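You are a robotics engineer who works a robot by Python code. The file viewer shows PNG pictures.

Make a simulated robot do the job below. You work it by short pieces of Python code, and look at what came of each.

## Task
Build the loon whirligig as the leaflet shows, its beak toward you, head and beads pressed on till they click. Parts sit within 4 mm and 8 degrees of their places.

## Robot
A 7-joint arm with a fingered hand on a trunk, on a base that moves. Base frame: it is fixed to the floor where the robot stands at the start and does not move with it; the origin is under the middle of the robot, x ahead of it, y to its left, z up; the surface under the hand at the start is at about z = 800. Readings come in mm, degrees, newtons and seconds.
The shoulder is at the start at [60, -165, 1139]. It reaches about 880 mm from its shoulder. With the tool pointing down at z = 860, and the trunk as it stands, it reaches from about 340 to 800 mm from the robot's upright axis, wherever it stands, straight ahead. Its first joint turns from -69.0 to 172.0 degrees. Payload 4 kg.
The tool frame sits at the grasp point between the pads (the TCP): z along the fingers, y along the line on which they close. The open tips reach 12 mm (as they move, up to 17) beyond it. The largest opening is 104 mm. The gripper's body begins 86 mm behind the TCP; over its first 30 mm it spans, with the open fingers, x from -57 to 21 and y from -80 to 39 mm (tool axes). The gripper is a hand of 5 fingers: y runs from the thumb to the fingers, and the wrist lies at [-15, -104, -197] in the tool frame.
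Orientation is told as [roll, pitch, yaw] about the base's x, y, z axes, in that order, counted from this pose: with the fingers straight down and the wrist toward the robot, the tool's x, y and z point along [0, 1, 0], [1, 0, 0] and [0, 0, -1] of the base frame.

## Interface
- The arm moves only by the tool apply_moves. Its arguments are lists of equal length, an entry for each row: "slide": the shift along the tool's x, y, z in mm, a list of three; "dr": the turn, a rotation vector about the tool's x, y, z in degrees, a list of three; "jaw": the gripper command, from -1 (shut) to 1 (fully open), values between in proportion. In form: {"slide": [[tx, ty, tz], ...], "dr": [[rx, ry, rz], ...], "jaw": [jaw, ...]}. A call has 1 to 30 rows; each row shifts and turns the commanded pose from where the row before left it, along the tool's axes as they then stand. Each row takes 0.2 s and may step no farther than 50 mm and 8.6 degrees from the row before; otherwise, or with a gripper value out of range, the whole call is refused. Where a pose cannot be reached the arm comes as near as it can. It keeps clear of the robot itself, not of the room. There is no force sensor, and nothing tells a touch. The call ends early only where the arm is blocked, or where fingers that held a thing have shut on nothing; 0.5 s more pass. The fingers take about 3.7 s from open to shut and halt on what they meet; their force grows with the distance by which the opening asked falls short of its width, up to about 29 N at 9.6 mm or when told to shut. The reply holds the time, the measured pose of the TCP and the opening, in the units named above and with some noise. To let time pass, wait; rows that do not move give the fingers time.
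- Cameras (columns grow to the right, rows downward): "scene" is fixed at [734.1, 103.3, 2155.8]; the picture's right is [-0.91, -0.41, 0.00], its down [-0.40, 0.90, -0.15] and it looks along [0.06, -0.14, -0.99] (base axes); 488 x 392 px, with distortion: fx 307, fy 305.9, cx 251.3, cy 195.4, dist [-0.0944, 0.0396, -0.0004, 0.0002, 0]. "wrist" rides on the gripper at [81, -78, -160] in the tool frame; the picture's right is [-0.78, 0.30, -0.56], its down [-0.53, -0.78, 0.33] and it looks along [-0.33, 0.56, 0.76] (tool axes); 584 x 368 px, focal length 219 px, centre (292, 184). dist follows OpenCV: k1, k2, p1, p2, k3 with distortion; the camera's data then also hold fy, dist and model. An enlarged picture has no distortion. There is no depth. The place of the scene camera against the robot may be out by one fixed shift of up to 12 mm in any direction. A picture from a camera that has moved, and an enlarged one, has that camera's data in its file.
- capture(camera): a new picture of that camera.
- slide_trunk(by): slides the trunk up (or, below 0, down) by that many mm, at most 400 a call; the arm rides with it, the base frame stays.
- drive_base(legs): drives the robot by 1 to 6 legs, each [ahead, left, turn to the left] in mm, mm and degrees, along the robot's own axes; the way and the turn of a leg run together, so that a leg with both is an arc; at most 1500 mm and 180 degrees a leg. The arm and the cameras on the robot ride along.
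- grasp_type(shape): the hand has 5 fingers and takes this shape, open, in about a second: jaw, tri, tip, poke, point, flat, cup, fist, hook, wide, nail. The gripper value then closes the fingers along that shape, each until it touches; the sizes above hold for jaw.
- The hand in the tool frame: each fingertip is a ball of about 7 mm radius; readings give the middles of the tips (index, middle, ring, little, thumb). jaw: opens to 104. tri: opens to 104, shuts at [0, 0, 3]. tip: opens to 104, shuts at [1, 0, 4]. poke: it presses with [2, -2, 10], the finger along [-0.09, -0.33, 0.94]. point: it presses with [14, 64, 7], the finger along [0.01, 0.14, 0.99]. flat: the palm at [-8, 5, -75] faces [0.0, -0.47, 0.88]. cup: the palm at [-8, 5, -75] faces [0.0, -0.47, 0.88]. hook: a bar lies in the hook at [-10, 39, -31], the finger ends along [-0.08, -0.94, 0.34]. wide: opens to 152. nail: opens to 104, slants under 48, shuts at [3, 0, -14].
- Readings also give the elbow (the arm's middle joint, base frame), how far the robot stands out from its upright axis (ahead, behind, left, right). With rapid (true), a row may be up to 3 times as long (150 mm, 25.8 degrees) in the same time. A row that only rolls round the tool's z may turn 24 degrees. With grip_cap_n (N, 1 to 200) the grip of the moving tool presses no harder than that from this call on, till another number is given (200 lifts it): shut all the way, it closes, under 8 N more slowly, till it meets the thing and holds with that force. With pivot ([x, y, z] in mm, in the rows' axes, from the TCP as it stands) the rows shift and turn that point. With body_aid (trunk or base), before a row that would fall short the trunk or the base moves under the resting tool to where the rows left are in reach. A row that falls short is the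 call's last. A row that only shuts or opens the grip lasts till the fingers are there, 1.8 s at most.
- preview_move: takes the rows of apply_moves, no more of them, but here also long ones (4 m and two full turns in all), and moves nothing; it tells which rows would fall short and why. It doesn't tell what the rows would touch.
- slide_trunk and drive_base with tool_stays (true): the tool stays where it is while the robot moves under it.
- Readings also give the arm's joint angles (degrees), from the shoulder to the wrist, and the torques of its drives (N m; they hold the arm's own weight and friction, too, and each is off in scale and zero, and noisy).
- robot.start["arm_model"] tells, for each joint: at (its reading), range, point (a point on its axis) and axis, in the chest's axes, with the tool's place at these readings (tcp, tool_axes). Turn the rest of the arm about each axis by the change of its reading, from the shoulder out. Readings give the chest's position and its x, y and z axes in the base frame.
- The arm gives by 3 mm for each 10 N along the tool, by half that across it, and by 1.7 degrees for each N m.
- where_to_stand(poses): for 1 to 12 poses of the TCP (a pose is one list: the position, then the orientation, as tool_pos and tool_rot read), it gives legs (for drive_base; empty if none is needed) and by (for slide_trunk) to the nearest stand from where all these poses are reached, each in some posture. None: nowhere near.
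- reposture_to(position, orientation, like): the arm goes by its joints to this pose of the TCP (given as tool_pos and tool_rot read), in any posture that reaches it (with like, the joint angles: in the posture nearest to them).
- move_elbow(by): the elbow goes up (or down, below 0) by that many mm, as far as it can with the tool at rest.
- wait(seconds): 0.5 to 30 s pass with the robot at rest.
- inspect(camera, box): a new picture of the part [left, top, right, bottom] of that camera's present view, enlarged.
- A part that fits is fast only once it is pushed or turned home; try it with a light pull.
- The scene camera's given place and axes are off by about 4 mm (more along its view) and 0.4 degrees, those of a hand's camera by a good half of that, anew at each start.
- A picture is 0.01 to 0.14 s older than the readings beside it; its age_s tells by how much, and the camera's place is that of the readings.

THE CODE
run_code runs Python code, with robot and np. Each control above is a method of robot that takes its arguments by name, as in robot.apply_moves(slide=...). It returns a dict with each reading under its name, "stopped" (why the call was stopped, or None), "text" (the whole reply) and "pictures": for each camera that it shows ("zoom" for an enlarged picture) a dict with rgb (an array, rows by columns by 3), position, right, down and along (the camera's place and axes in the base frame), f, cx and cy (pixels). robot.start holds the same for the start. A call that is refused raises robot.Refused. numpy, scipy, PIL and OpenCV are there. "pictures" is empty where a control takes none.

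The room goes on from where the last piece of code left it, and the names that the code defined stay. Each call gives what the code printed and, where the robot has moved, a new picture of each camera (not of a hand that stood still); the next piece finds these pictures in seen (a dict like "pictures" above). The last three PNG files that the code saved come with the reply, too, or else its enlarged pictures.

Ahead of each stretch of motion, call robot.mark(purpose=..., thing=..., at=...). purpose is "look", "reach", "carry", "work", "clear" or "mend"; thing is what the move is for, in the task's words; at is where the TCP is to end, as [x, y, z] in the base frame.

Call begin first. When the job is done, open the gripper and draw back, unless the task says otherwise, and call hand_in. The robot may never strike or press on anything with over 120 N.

Request:
begin()

```text
The code runs in /workdir/runs/start0.
time_s: 0.0
tool_pos: [456.7, -232.6, 1090.7]
tool_rot: [-0.3, 0.0, 0.1]
grip_width: 103.9
shape: jaw
fingertips: [[5.6, 58.2, 4.1], [-10.7, 59.7, 4.4], [-27.0, 59.2, -0.5], [-42.3, 56.5, -18.8], [0.2, -58.7, 2.2]]
joint angles: [61.2, 55.2, -24.2, 122.4, 65.1, -110.5, 42.6]
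joint torques: [18.69, 2.56, 6.57, 0.86, -0.51, 0.44, 0.07]
elbow: [244.2, -439.3, 1056.7]
trunk travel left (down, up): [-634.0, 276.0]
robot x, y, heading: [-0.9, -1.4, -0.1]
stands out: [533.0, 244.0, 240.0, 521.0]
chest position: [-19.2, -0.6, 1141.3]
chest axes: [[0.9999, 0.0003, 0.0167], [-0.0003, 1.0, 0.0002], [-0.0167, -0.0002, 0.9999]]
at 0 s; pictures: scene, wrist
```

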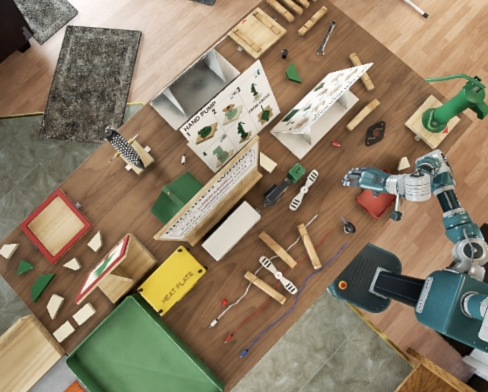

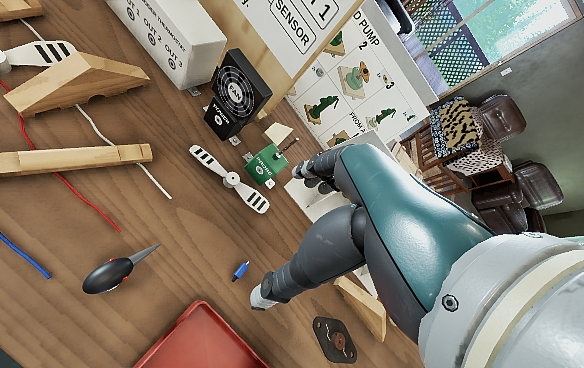

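```python
from PIL import Image
import cv2, json
print({k:v for k,v in robot.start.items() if k not in ('pictures','text')})
def save(img,name,scale=1):
    im=Image.fromarray(np.asarray(img).astype(np.uint8))
    if scale!=1: im=im.resize((int(im.width*scale),int(im.height*scale)),Image.LANCZOS)
    im.save(name)
r=robot.capture(camera='scene')
p=r['pictures']['scene']
print({k:v for k,v in p.items() if k!='rgb'})
save(p['rgb'],'s.png',3)
```

```text
{'stopped': None, 'time_s': 0.0, 'tool_pos': [456.7, -232.6, 1090.7], 'tool_rot': [-0.3, 0.0, 0.1], 'grip_width': 103.9, 'shape': 'jaw', 'fingertips': [[5.6, 58.2, 4.1], [-10.7, 59.7, 4.4], [-27.0, 59.2, -0.5], [-42.3, 56.5, -18.8], [0.2, -58.7, 2.2]], 'joint angles': [61.2, 55.2, -24.2, 122.4, 65.1, -110.5, 42.6], 'joint torques': [18.69, 2.56, 6.57, 0.86, -0.51, 0.44, 0.07], 'elbow': [244.2, -439.3, 1056.7], 'trunk travel left (down, up)': [-634.0, 276.0], 'robot x, y, heading': [-0.9, -1.4, -0.1], 'stands out': [533.0, 244.0, 240.0, 521.0], 'chest position': [-19.2, -0.6, 1141.3], 'chest axes': [[0.9999, 0.0003, 0.0167], [-0.0003, 1.0, 0.0002], [-0.0167, -0.0002, 0.9999]], 'arm_model': {'at': [61.21, 55.19, -24.19, 122.39, 65.07, -110.49, 42.56], 'range': [[-66.0, 170.0], [-23.0, 147.0], [-147.0, 147.0], [2.0, 144.0], [-164.0, 164.0], [-115.0, 115.0], [-172.0, 172.0]], 'point': [[79.0, -94.8, -3.4], [79.0, -164.8, -3.4], [129.5, -248.5, -32.3], [262.4, -439.3, -87.1], [316.0, -385.3, -15.6], [395.0, -246.6, 132.2], [426.6, -246.9, 87.2]], 'axis': [[0.0, -1.0, 0.0002], [-0.4961, -0.0002, -0.8682], [0.4957, -0.8211, -0.2831], [-0.447, -0.5206, 0.7274], [0.3633, 0.6375, 0.6794], [0.5529, -0.7345, 0.3935], [0.5753, -0.0052, -0.8179]], 'slides': [False, False, False, False, False, False, False], 'tcp': [492.9, -232.9, -68.5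], 'tool_axes': [[0.0005, 1.0, -0.006], [0.9995, -0.0007, -0.0328], [-0.0328, -0.006, -0.9994]]}}
{'position': array([ 734.1,  103.3, 2155.8]), 'right': array([-0.9123, -0.4095,  0.    ]), 'down': array([-0.4046,  0.9014, -0.1539]), 'along': array([ 0.063 , -0.1404, -0.9881]), 'f': 307.0, 'cx': 251.3, 'cy': 195.4, 'fy': 305.9, 'dist': array([-0.0944,  0.0396, -0.0004,  0.0002,  0.    ]), 'model': 'radial', 'age_s': 0.033}
at 0 s; pictures: s.png
```

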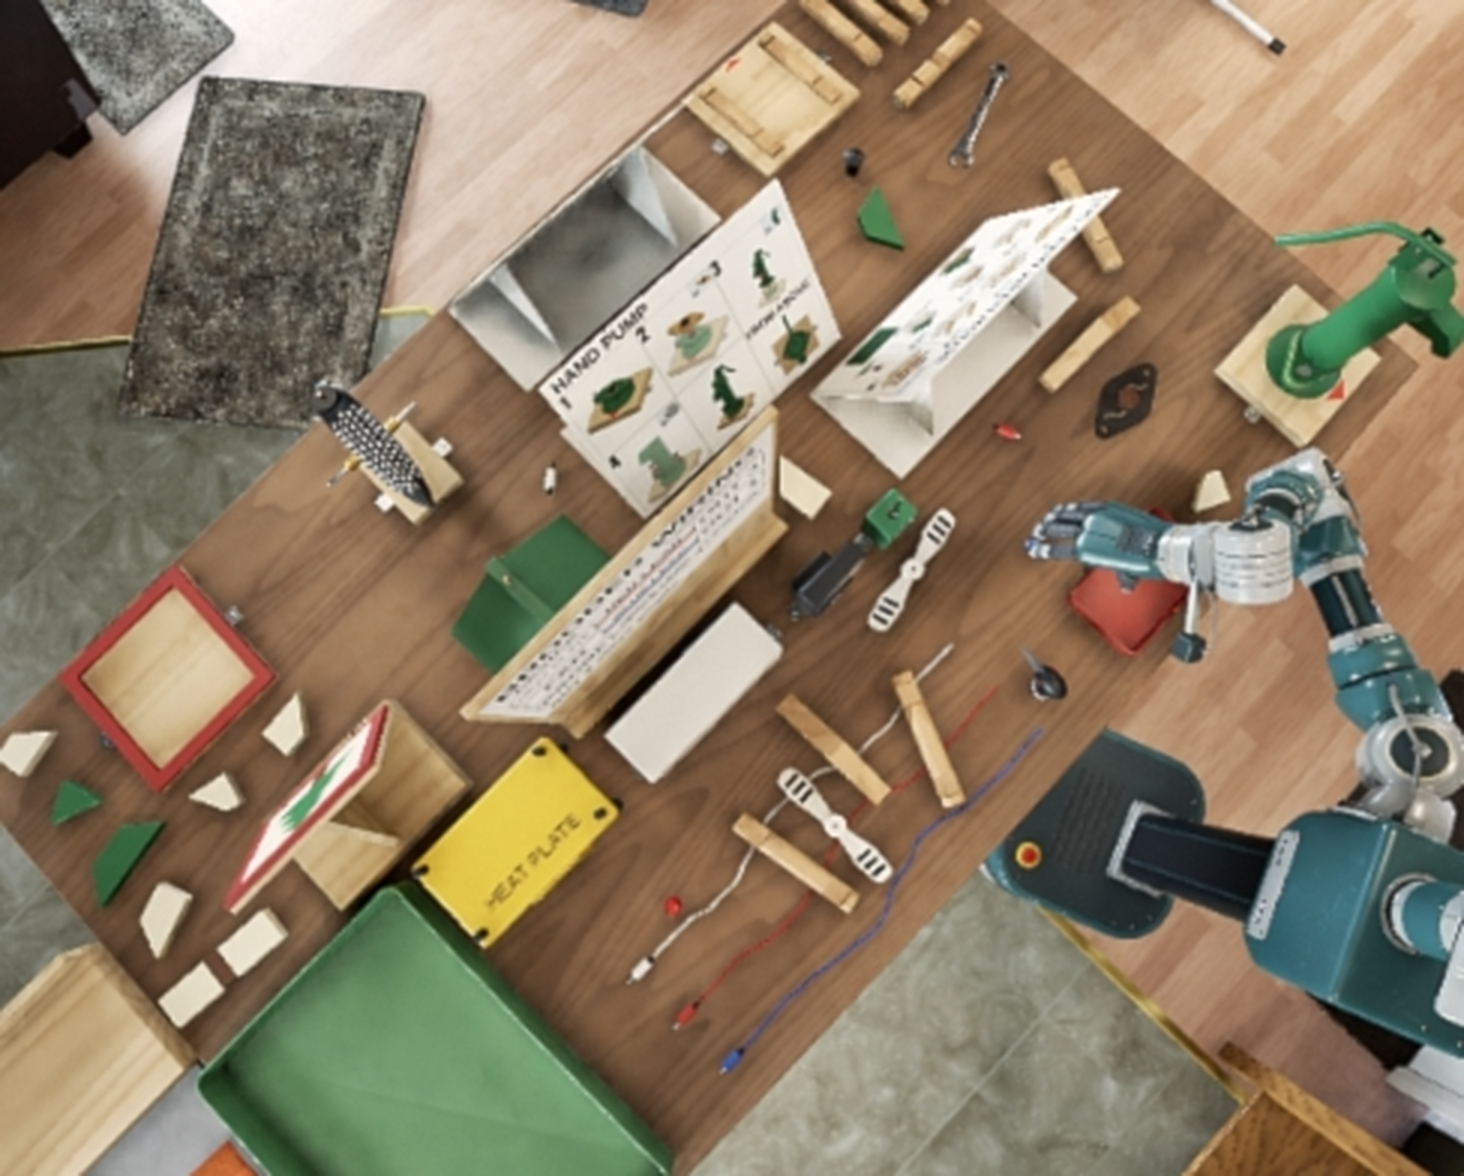

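```python
def zoom(cam,box,name=None,scale=1):
    r=robot.inspect(camera=cam,box=[float(b) for b in box])
    z=r['pictures']['zoom']
    if name: save(z['rgb'],name,scale)
    return z
z=zoom('scene',[90,115,170,185],'z1.png',2)
print({k:(v if k!='rgb' else v.shape) for k,v in z.items()})
z=zoom('scene',[260,50,390,170],'z2.png',2)
z=zoom('scene',[190,160,370,330],'z3.png',2)
```

```text
{'position': array([ 734.1,  103.3, 2155.8]), 'right': array([-0.9123, -0.4095,  0.    ]), 'down': array([-0.4046,  0.9014, -0.1539]), 'along': array([ 0.063 , -0.1404, -0.9881]), 'f': 1655.7, 'cx': 912.7, 'cy': 448.0, 'age_s': 0.033, 'rgb': (392, 488, 3)}
at 0 s; pictures: z1.png, z2.png, z3.png
```

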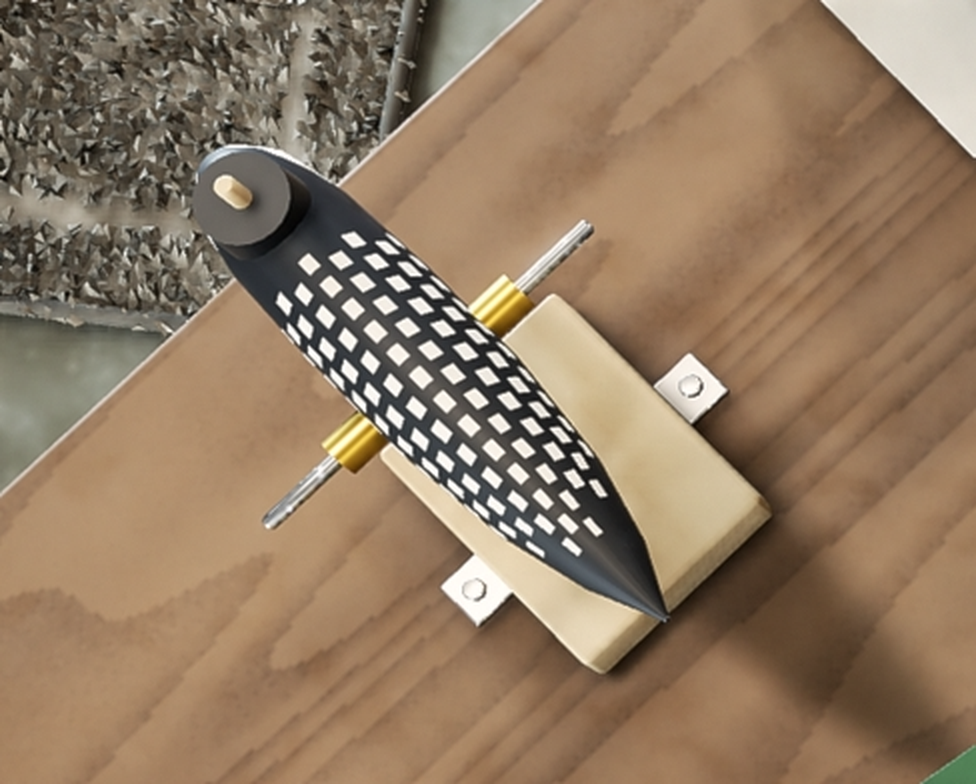

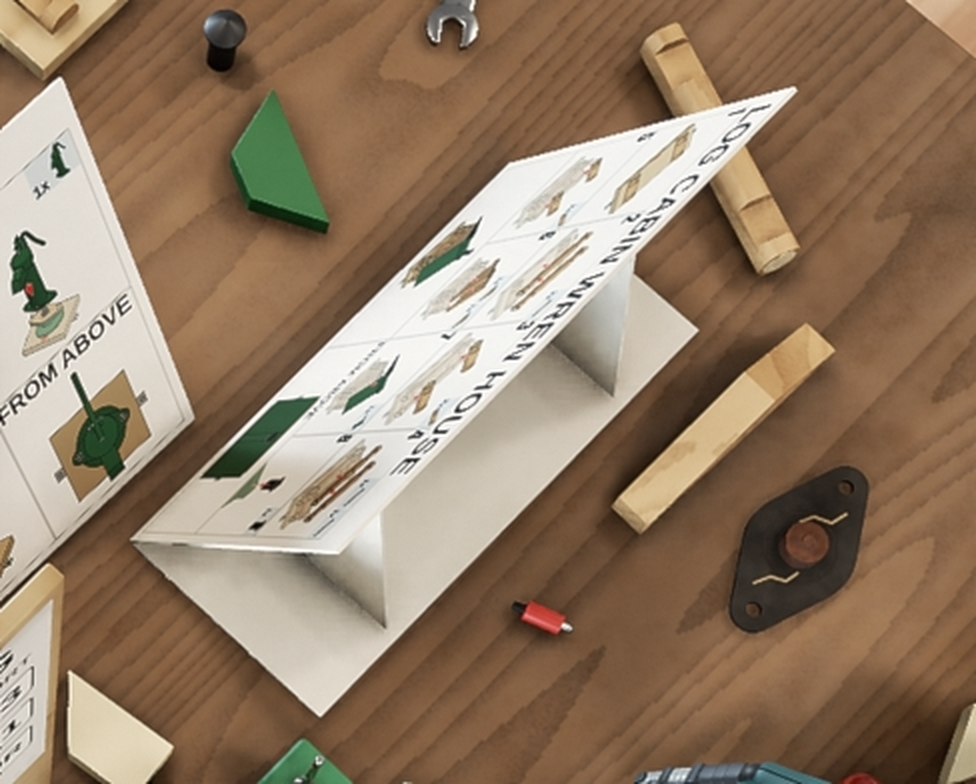

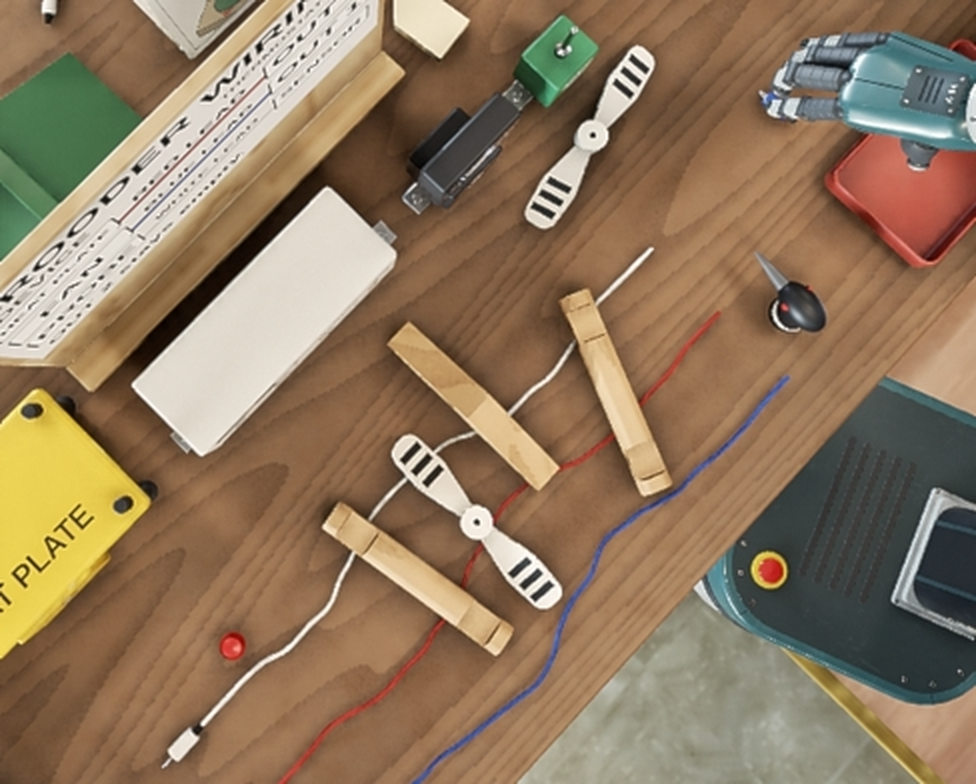

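```python
z=zoom('scene',[140,35,250,135],'z1.png',2)
z=zoom('scene',[335,150,425,235],'z2.png',2)
z=zoom('scene',[0,170,170,345],'z3.png',2)
```

```text
at 0 s; pictures: z1.png, z2.png, z3.png
```

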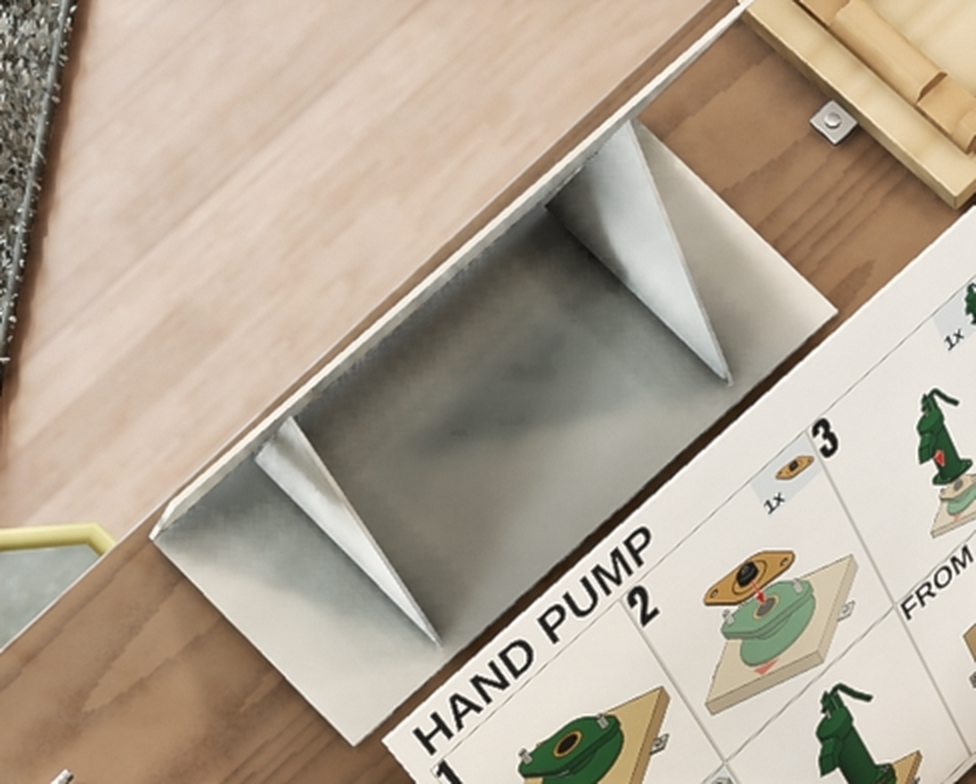

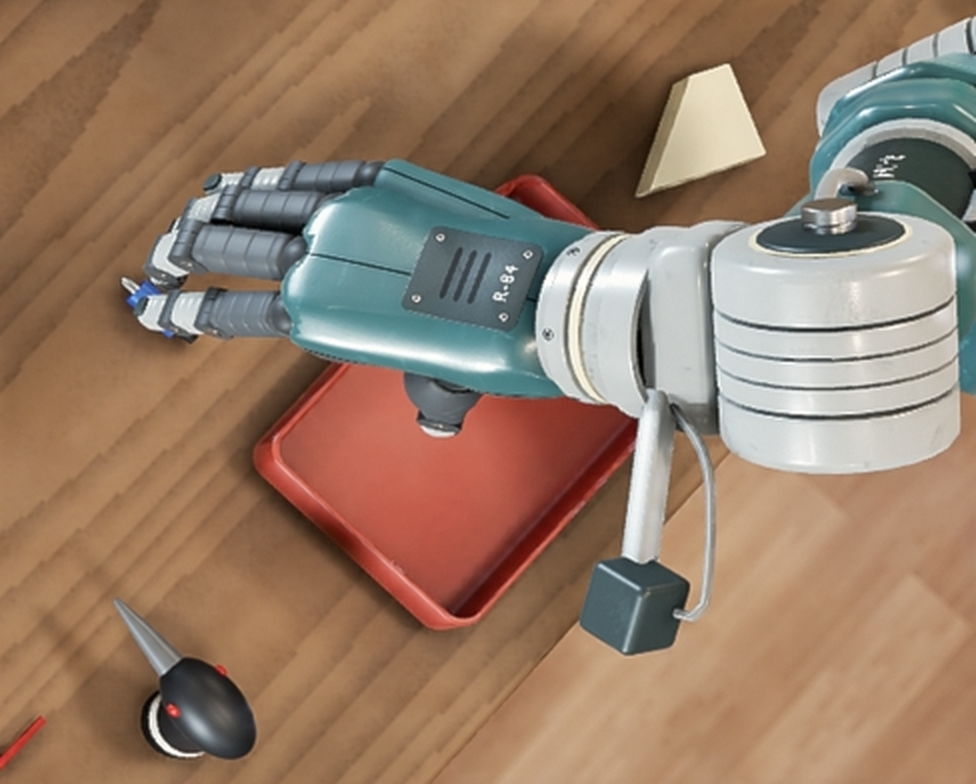

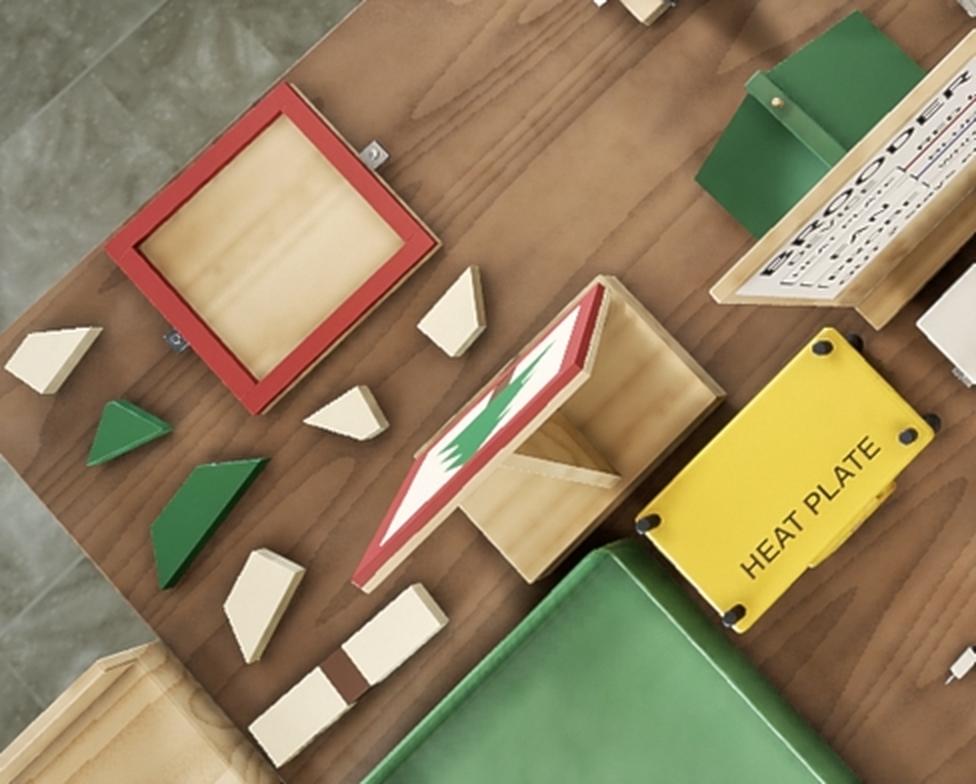

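```python
def ray(p,u,v):
    f=p['f']; fy=p.get('fy',f)
    if 'dist' in p and p['dist'] is not None:
        K=np.array([[f,0,p['cx']],[0,fy,p['cy']],[0,0,1.]])
        xy=cv2.undistortPointsIter(np.array([[[u,v]]],float),K,np.array(p['dist'],float),None,None,(cv2.TERM_CRITERIA_COUNT|cv2.TERM_CRITERIA_EPS,50,1e-9))[0,0]
    else: xy=[(u-p['cx'])/f,(v-p['cy'])/fy]
    d=np.array(p['along'])+xy[0]*np.array(p['right'])+xy[1]*np.array(p['down'])
    return np.array(p['position'],float),d/np.linalg.norm(d)
def onz(p,u,v,z):
    o,d=ray(p,u,v); return o+d*(z-o[2])/d[2]
def proj(p,X):
    X=np.atleast_2d(np.array(X,float))-np.array(p['position'])
    zc=X@np.array(p['along']); x=X@np.array(p['right'])/zc; y=X@np.array(p['down'])/zc
    if 'dist' in p and p['dist'] is not None:
        k1,k2,p1,p2,k3=p['dist']; r2=x*x+y*y; c=1+k1*r2+k2*r2*r2+k3*r2**3
        x,y=x*c+2*p1*x*y+p2*(r2+2*x*x),y*c+p1*(r2+2*y*y)+2*p2*x*y
    return np.stack([p['cx']+p['f']*x,p['cy']+p.get('fy',p['f'])*y],-1)
def topview(p,x0,x1,y0,y1,z,s):
    # image: up = +x, left=+y
    xs=np.arange(x1,x0,-1/s); ys=np.arange(y1,y0,-1/s)
    Y,X=np.meshgrid(ys,xs)
    P=np.stack([X.ravel(),Y.ravel(),np.full(X.size,z)],-1)
    uv=proj(p,P).reshape(X.shape+(2,)).astype(np.float32)
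    beh=((P-np.array(p['position']))@np.array(p['along'])<=0).reshape(X.shape)
    uv[beh]=-10
    return cv2.remap(np.ascontiguousarray(p['rgb']),uv[...,0],uv[...,1],cv2.INTER_CUBIC)
def grid(img,x0,x1,y0,y1,s,step):
    img=img.copy()
    for x in range(int(np.ceil(x0/step)*step),int(x1)+1,step):
        r=int((x1-x)*s); cv2.line(img,(0,r),(img.shape[1],r),(0,255,255),1); cv2.putText(img,str(x),(2,r-2),0,0.45,(255,255,0),1)
    for y in range(int(np.ceil(y0/step)*step),int(y1)+1,step):
        c=int((y1-y)*s); cv2.line(img,(c,0),(c,img.shape[0]),(0,255,255),1); cv2.putText(img,str(y),(c+2,12),0,0.45,(255,255,0),1)
    return img
S0=robot.capture(camera='scene')['pictures']['scene']
a=(-300,2300,-1500,1200)
save(grid(topview(S0,*a,800,0.5),*a,0.5,200),'top.png')
np.set_printoptions(precision=1,suppress=True)
for n,(u,v) in dict(c1=(1418,370),c2=(990,0),e1=(1000,858),e2=(680,1165),far1=(0,725),far2=(440,310),far3=(780,5),head=(1045,688),w1=(912,570),w2=(835,825),bead=(673,906)).items():
    print(n,onz(S0,u/3,v/3,800))
W0=robot.capture(camera='wrist')['pictures']['wrist']
save(W0['rgb'],'w.png',2.5)
print({k:v for k,v in W0.items() if k!='rgb'})
```

```text
c1 [ -14.8 -853.6  800. ]
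c2 [  869.6 -1193.2   800. ]
e1 [333.  128.9 800. ]
e2 [577.9 704.1 800. ]
far1 [1784.3  580.1  800. ]
far2 [1460.  -292.2  800. ]
far3 [ 1194.3 -1031.    800. ]
head [ 365.  -126.1  800. ]
w1 [ 614.6 -208.8  800. ]
w2 [570.7 181.8 800. ]
bead [735.9 381.7 800. ]
{'position': array([ 378.7, -151.4, 1250.2]), 'right': array([ 0.3, -0.8,  0.6]), 'down': array([-0.8, -0.5, -0.3]), 'along': array([ 0.6, -0.3, -0.8]), 'f': 219.1, 'cx': 292.0, 'cy': 184.0, 'age_s': 0.034}
at 0 s; pictures: top.png, w.png
```

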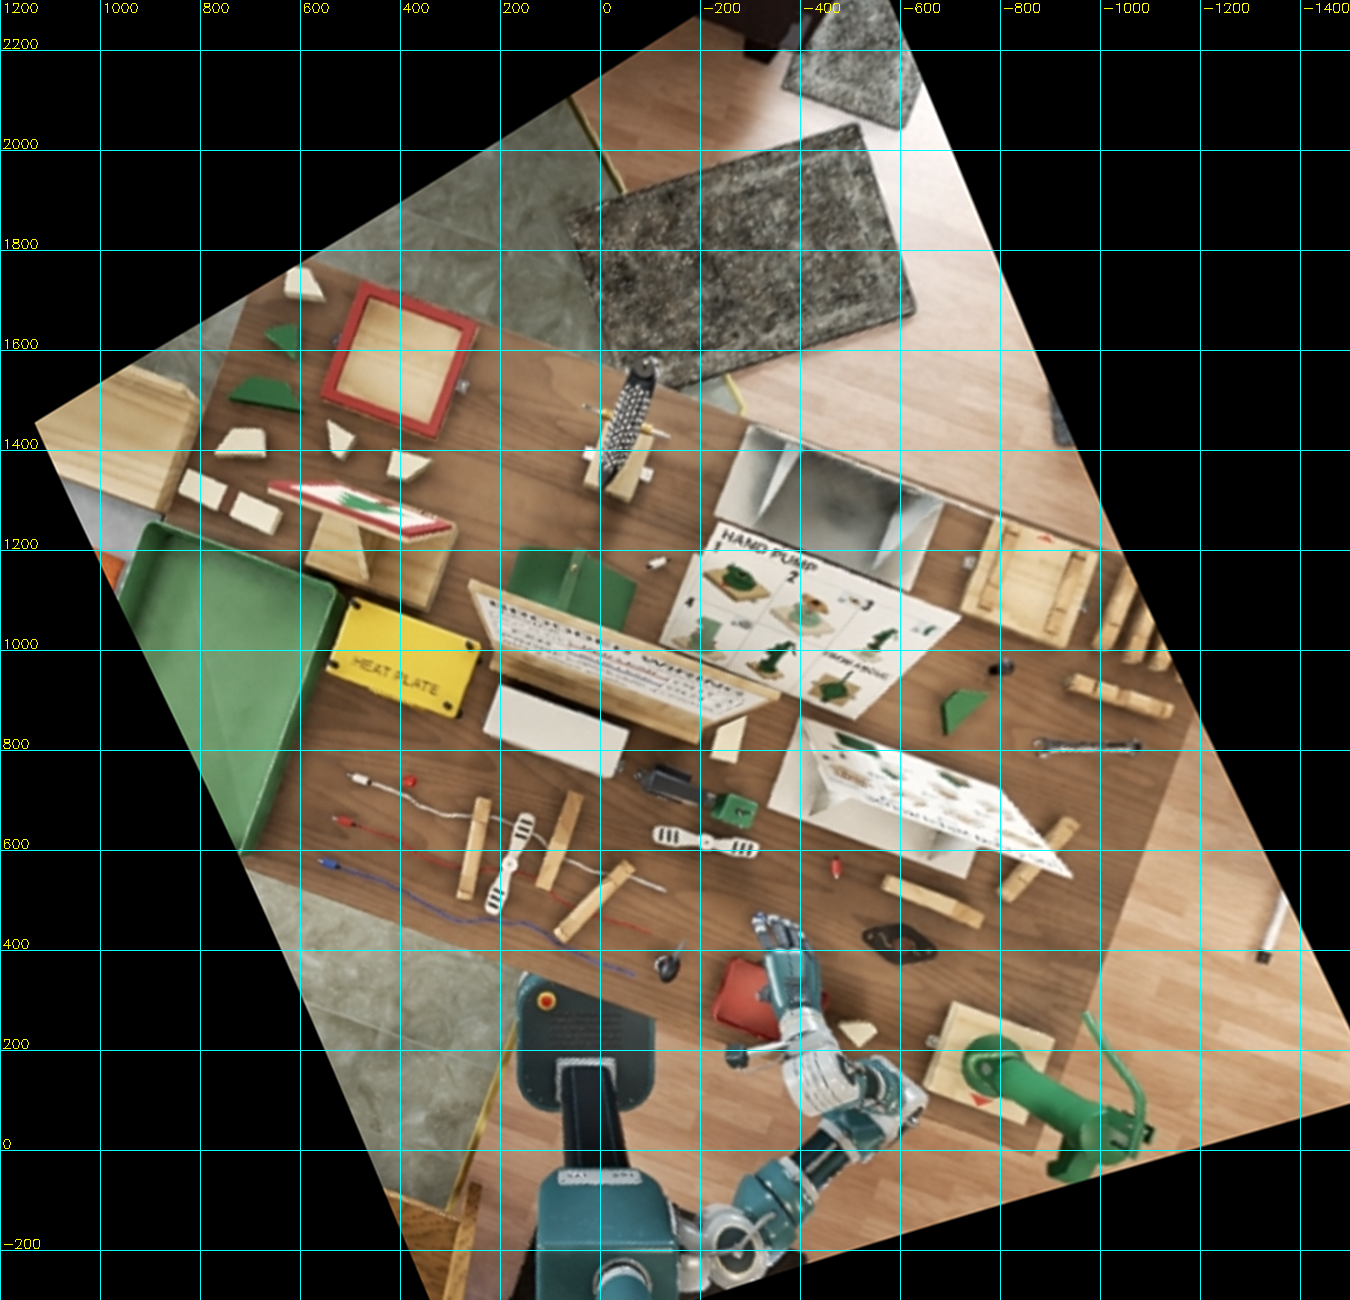

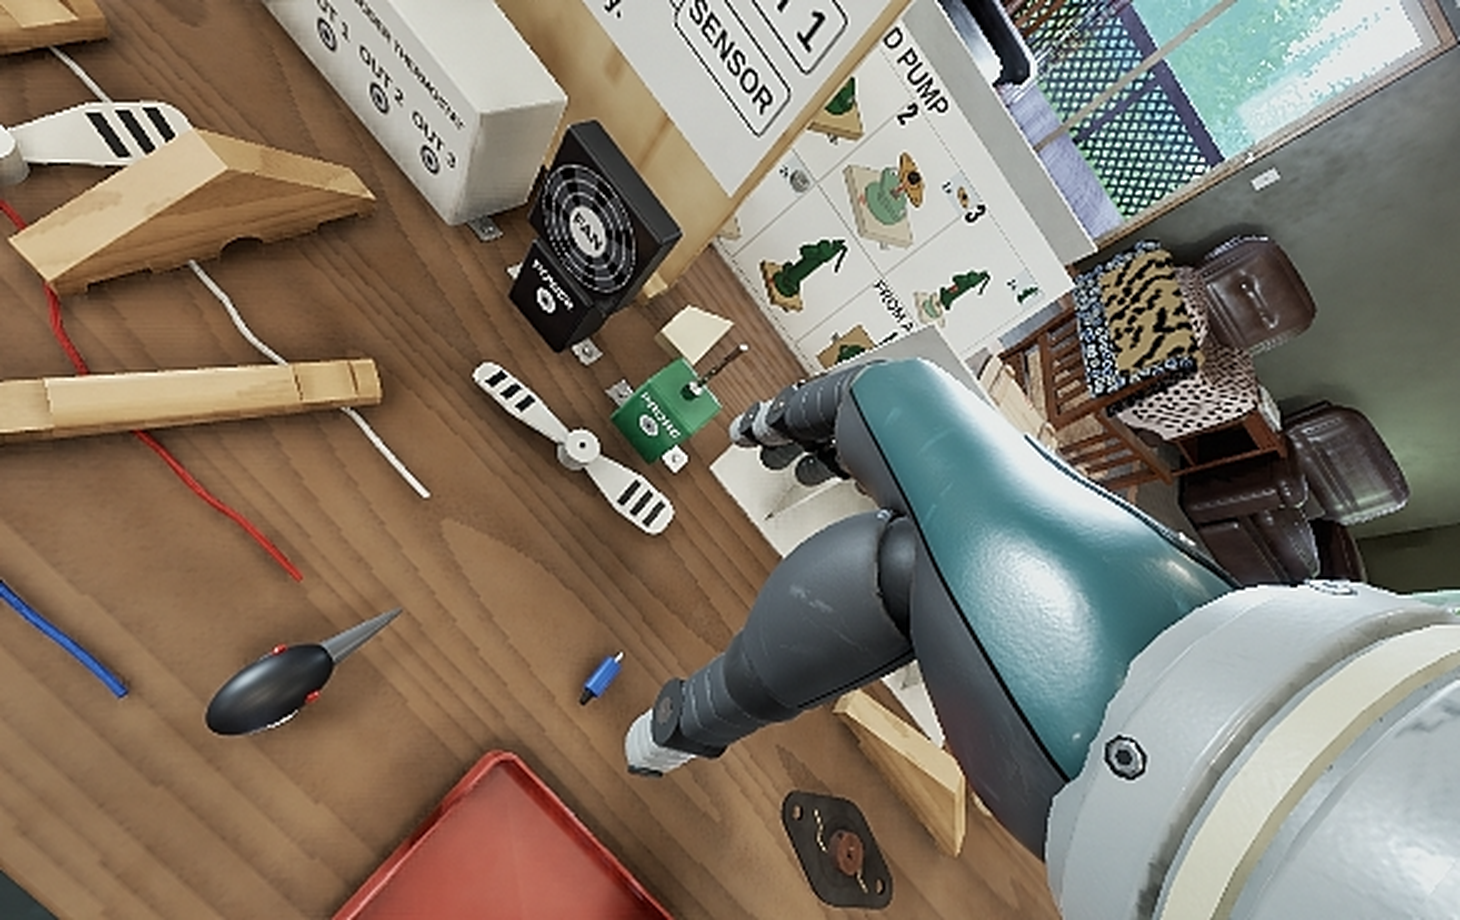

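```python
def mosaic(cam,k=5,W=None,H=None,box=None):
    base=robot.capture(camera=cam)['pictures'][cam]
    H0,W0_=base['rgb'].shape[:2]
    if box is None: box=[0,0,W0_,H0]
    tw,th=W0_/k,H0/k
    f=base['f']*k
    pad=int(30*k) if 'dist' in base else 0
    Wm,Hm=int((box[2]-box[0])*k)+2*pad,int((box[3]-box[1])*k)+2*pad
    cx=(base['cx']-box[0]+0.5)*k-0.5+pad; cy=(base['cy']-box[1]+0.5)*k-0.5+pad
    acc=np.zeros((Hm,Wm,3),np.float32); wt=np.zeros((Hm,Wm),np.float32)
    nx=max(1,int(np.ceil((box[2]-box[0]-tw)/(tw*0.85)))+1); ny=max(1,int(np.ceil((box[3]-box[1]-th)/(th*0.85)))+1)
    for l in np.linspace(box[0],max(box[0],box[2]-tw),nx):
        for t in np.linspace(box[1],max(box[1],box[3]-th),ny):
            z=zoom(cam,[l,t,min(l+tw,W0_),min(t+th,H0)])
            s=f/z['f']
            M=np.array([[s,0,cx-s*z['cx']],[0,s,cy-s*z['cy']]])
            h,w=z['rgb'].shape[:2]
            ww=np.minimum(np.minimum(np.arange(h),np.arange(h)[::-1])[:,None],np.minimum(np.arange(w),np.arange(w)[::-1])[None,:]).astype(np.float32)
            ww=np.clip(ww,0,30)
            a=cv2.warpAffine(z['rgb'].astype(np.float32),M,(Wm,Hm),flags=cv2.INTER_CUBIC); b=cv2.warpAffine(ww,M,(Wm,Hm))
            acc+=a*b[...,None]; wt+=b
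    img=np.clip(acc/np.maximum(wt,1e-6)[...,None],0,255).astype(np.uint8)
    return dict(rgb=img,position=z['position'],right=z['right'],down=z['down'],along=z['along'],f=f,cx=cx,cy=cy)
M0=mosaic('scene',5)
print(M0['rgb'].shape)
a=(-100,1000,-1250,100); save(topview(M0,*a,800,1.1),'t1.png')
a=(200,1400,-300,1050); save(topview(M0,*a,800,1.1),'t2.png')
a=(800,1800,-1250,400); save(topview(M0,*a,800,1.0),'t3.png')
```

```text
(2260, 2740, 3)
at 0 s; pictures: t1.png, t2.png, t3.png
```

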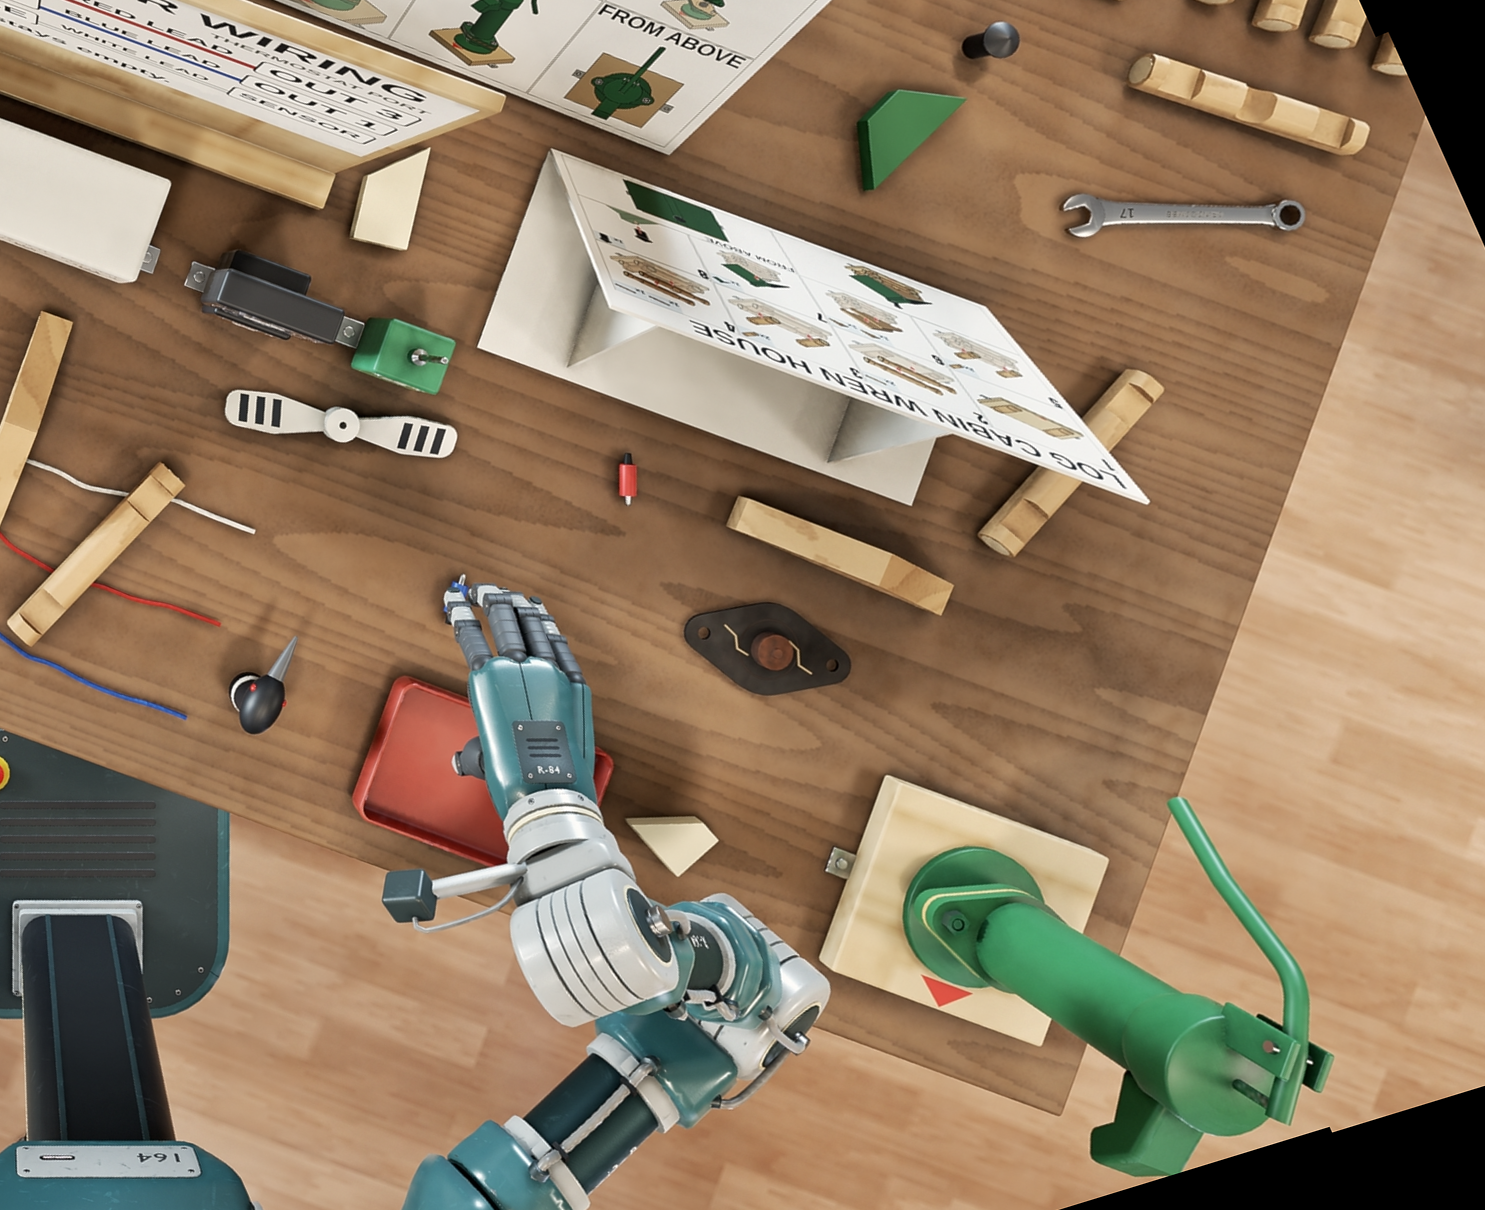

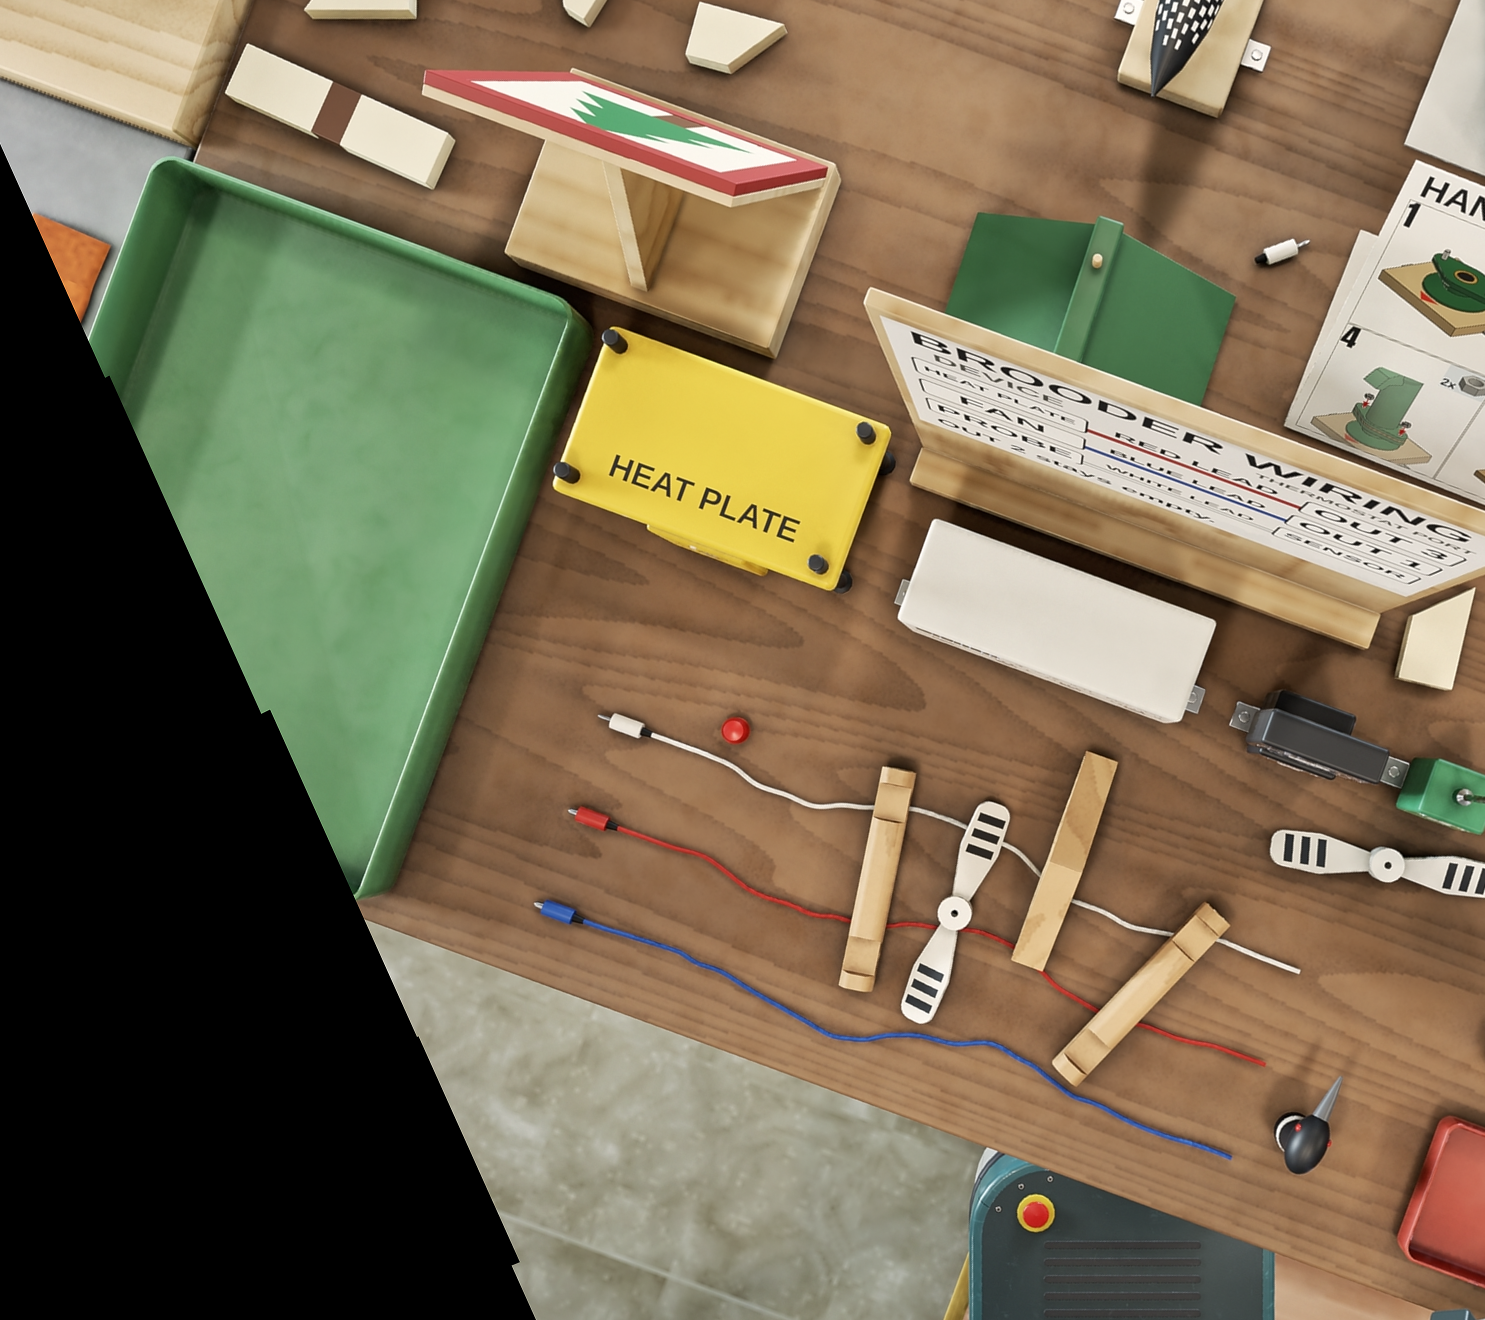

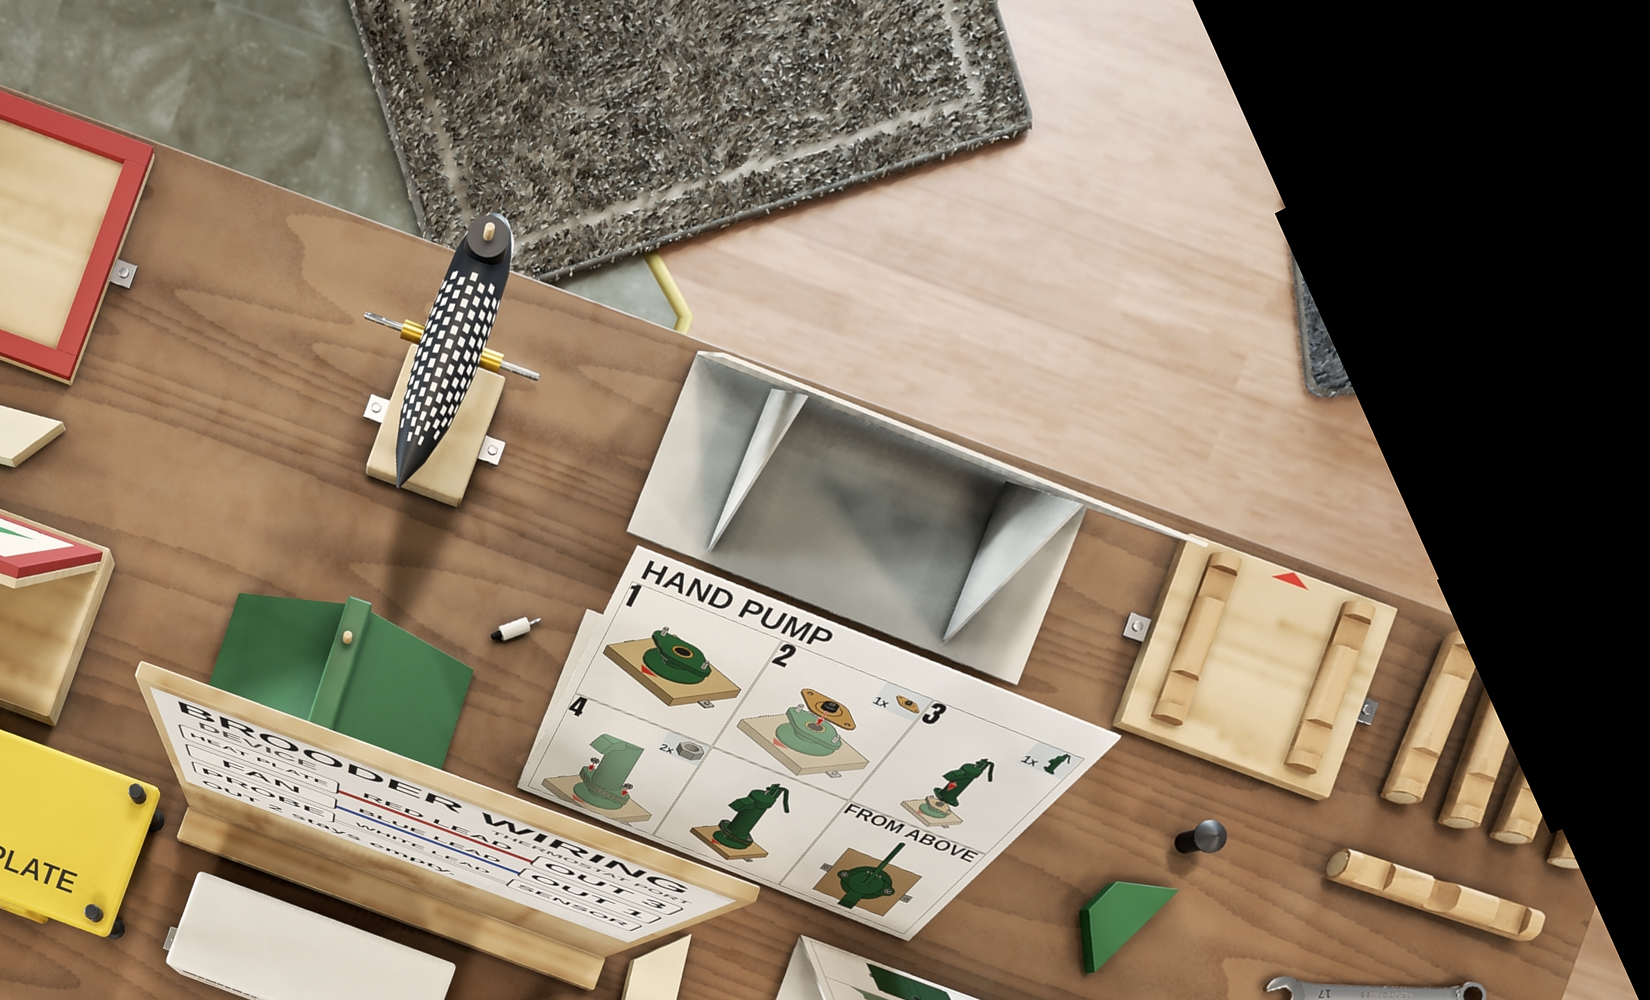

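```python
WM0=mosaic('wrist',4)
save(WM0['rgb'],'w.png',0.85)
def zat(cam,X,k=6,base=None):
    if base is None: base=robot.capture(camera=cam)['pictures'][cam]
    H,W=base['rgb'].shape[:2]
    u,v=proj(base,X)[0]
    w,h=W/k/2,H/k/2
    u=np.clip(u,w,W-w); v=np.clip(v,h,H-h)
    return zoom(cam,[u-w,v-h,u+w,v+h])
def crop(p,X,r,s):
    u,v=proj(p,X)[0]; u=int(round(u)); v=int(round(v))
    M=np.array([[s,0,-(u-r)*s],[0,s,-(v-r)*s]],float)
    q=dict(p); q['rgb']=cv2.warpAffine(p['rgb'],M,(int(2*r*s),int(2*r*s)),flags=cv2.INTER_CUBIC)
    q['f']=p['f']*s; q['cx']=(p['cx']-(u-r))*s; q['cy']=(p['cy']-(v-r))*s
    return q
Zb=zat('scene',[736,382,800]); Zh=zat('scene',[365,-126,800]); Zw1=zat('scene',[615,-209,800]); Zw2=zat('scene',[571,182,800]); Zl=zat('scene',[1440,-50,800])
cb=crop(Zb,[736,382,800],40,8); ch=crop(Zh,[375,-130,800],80,4); c1=crop(Zw1,[615,-209,800],160,2); c2=crop(Zw2,[571,182,800],160,2)
save(np.vstack([np.hstack([cb['rgb'],ch['rgb']]),np.hstack([c1['rgb'],c2['rgb']])]),'parts.png')
```

```text
at 0 s; pictures: w.png, parts.png
```

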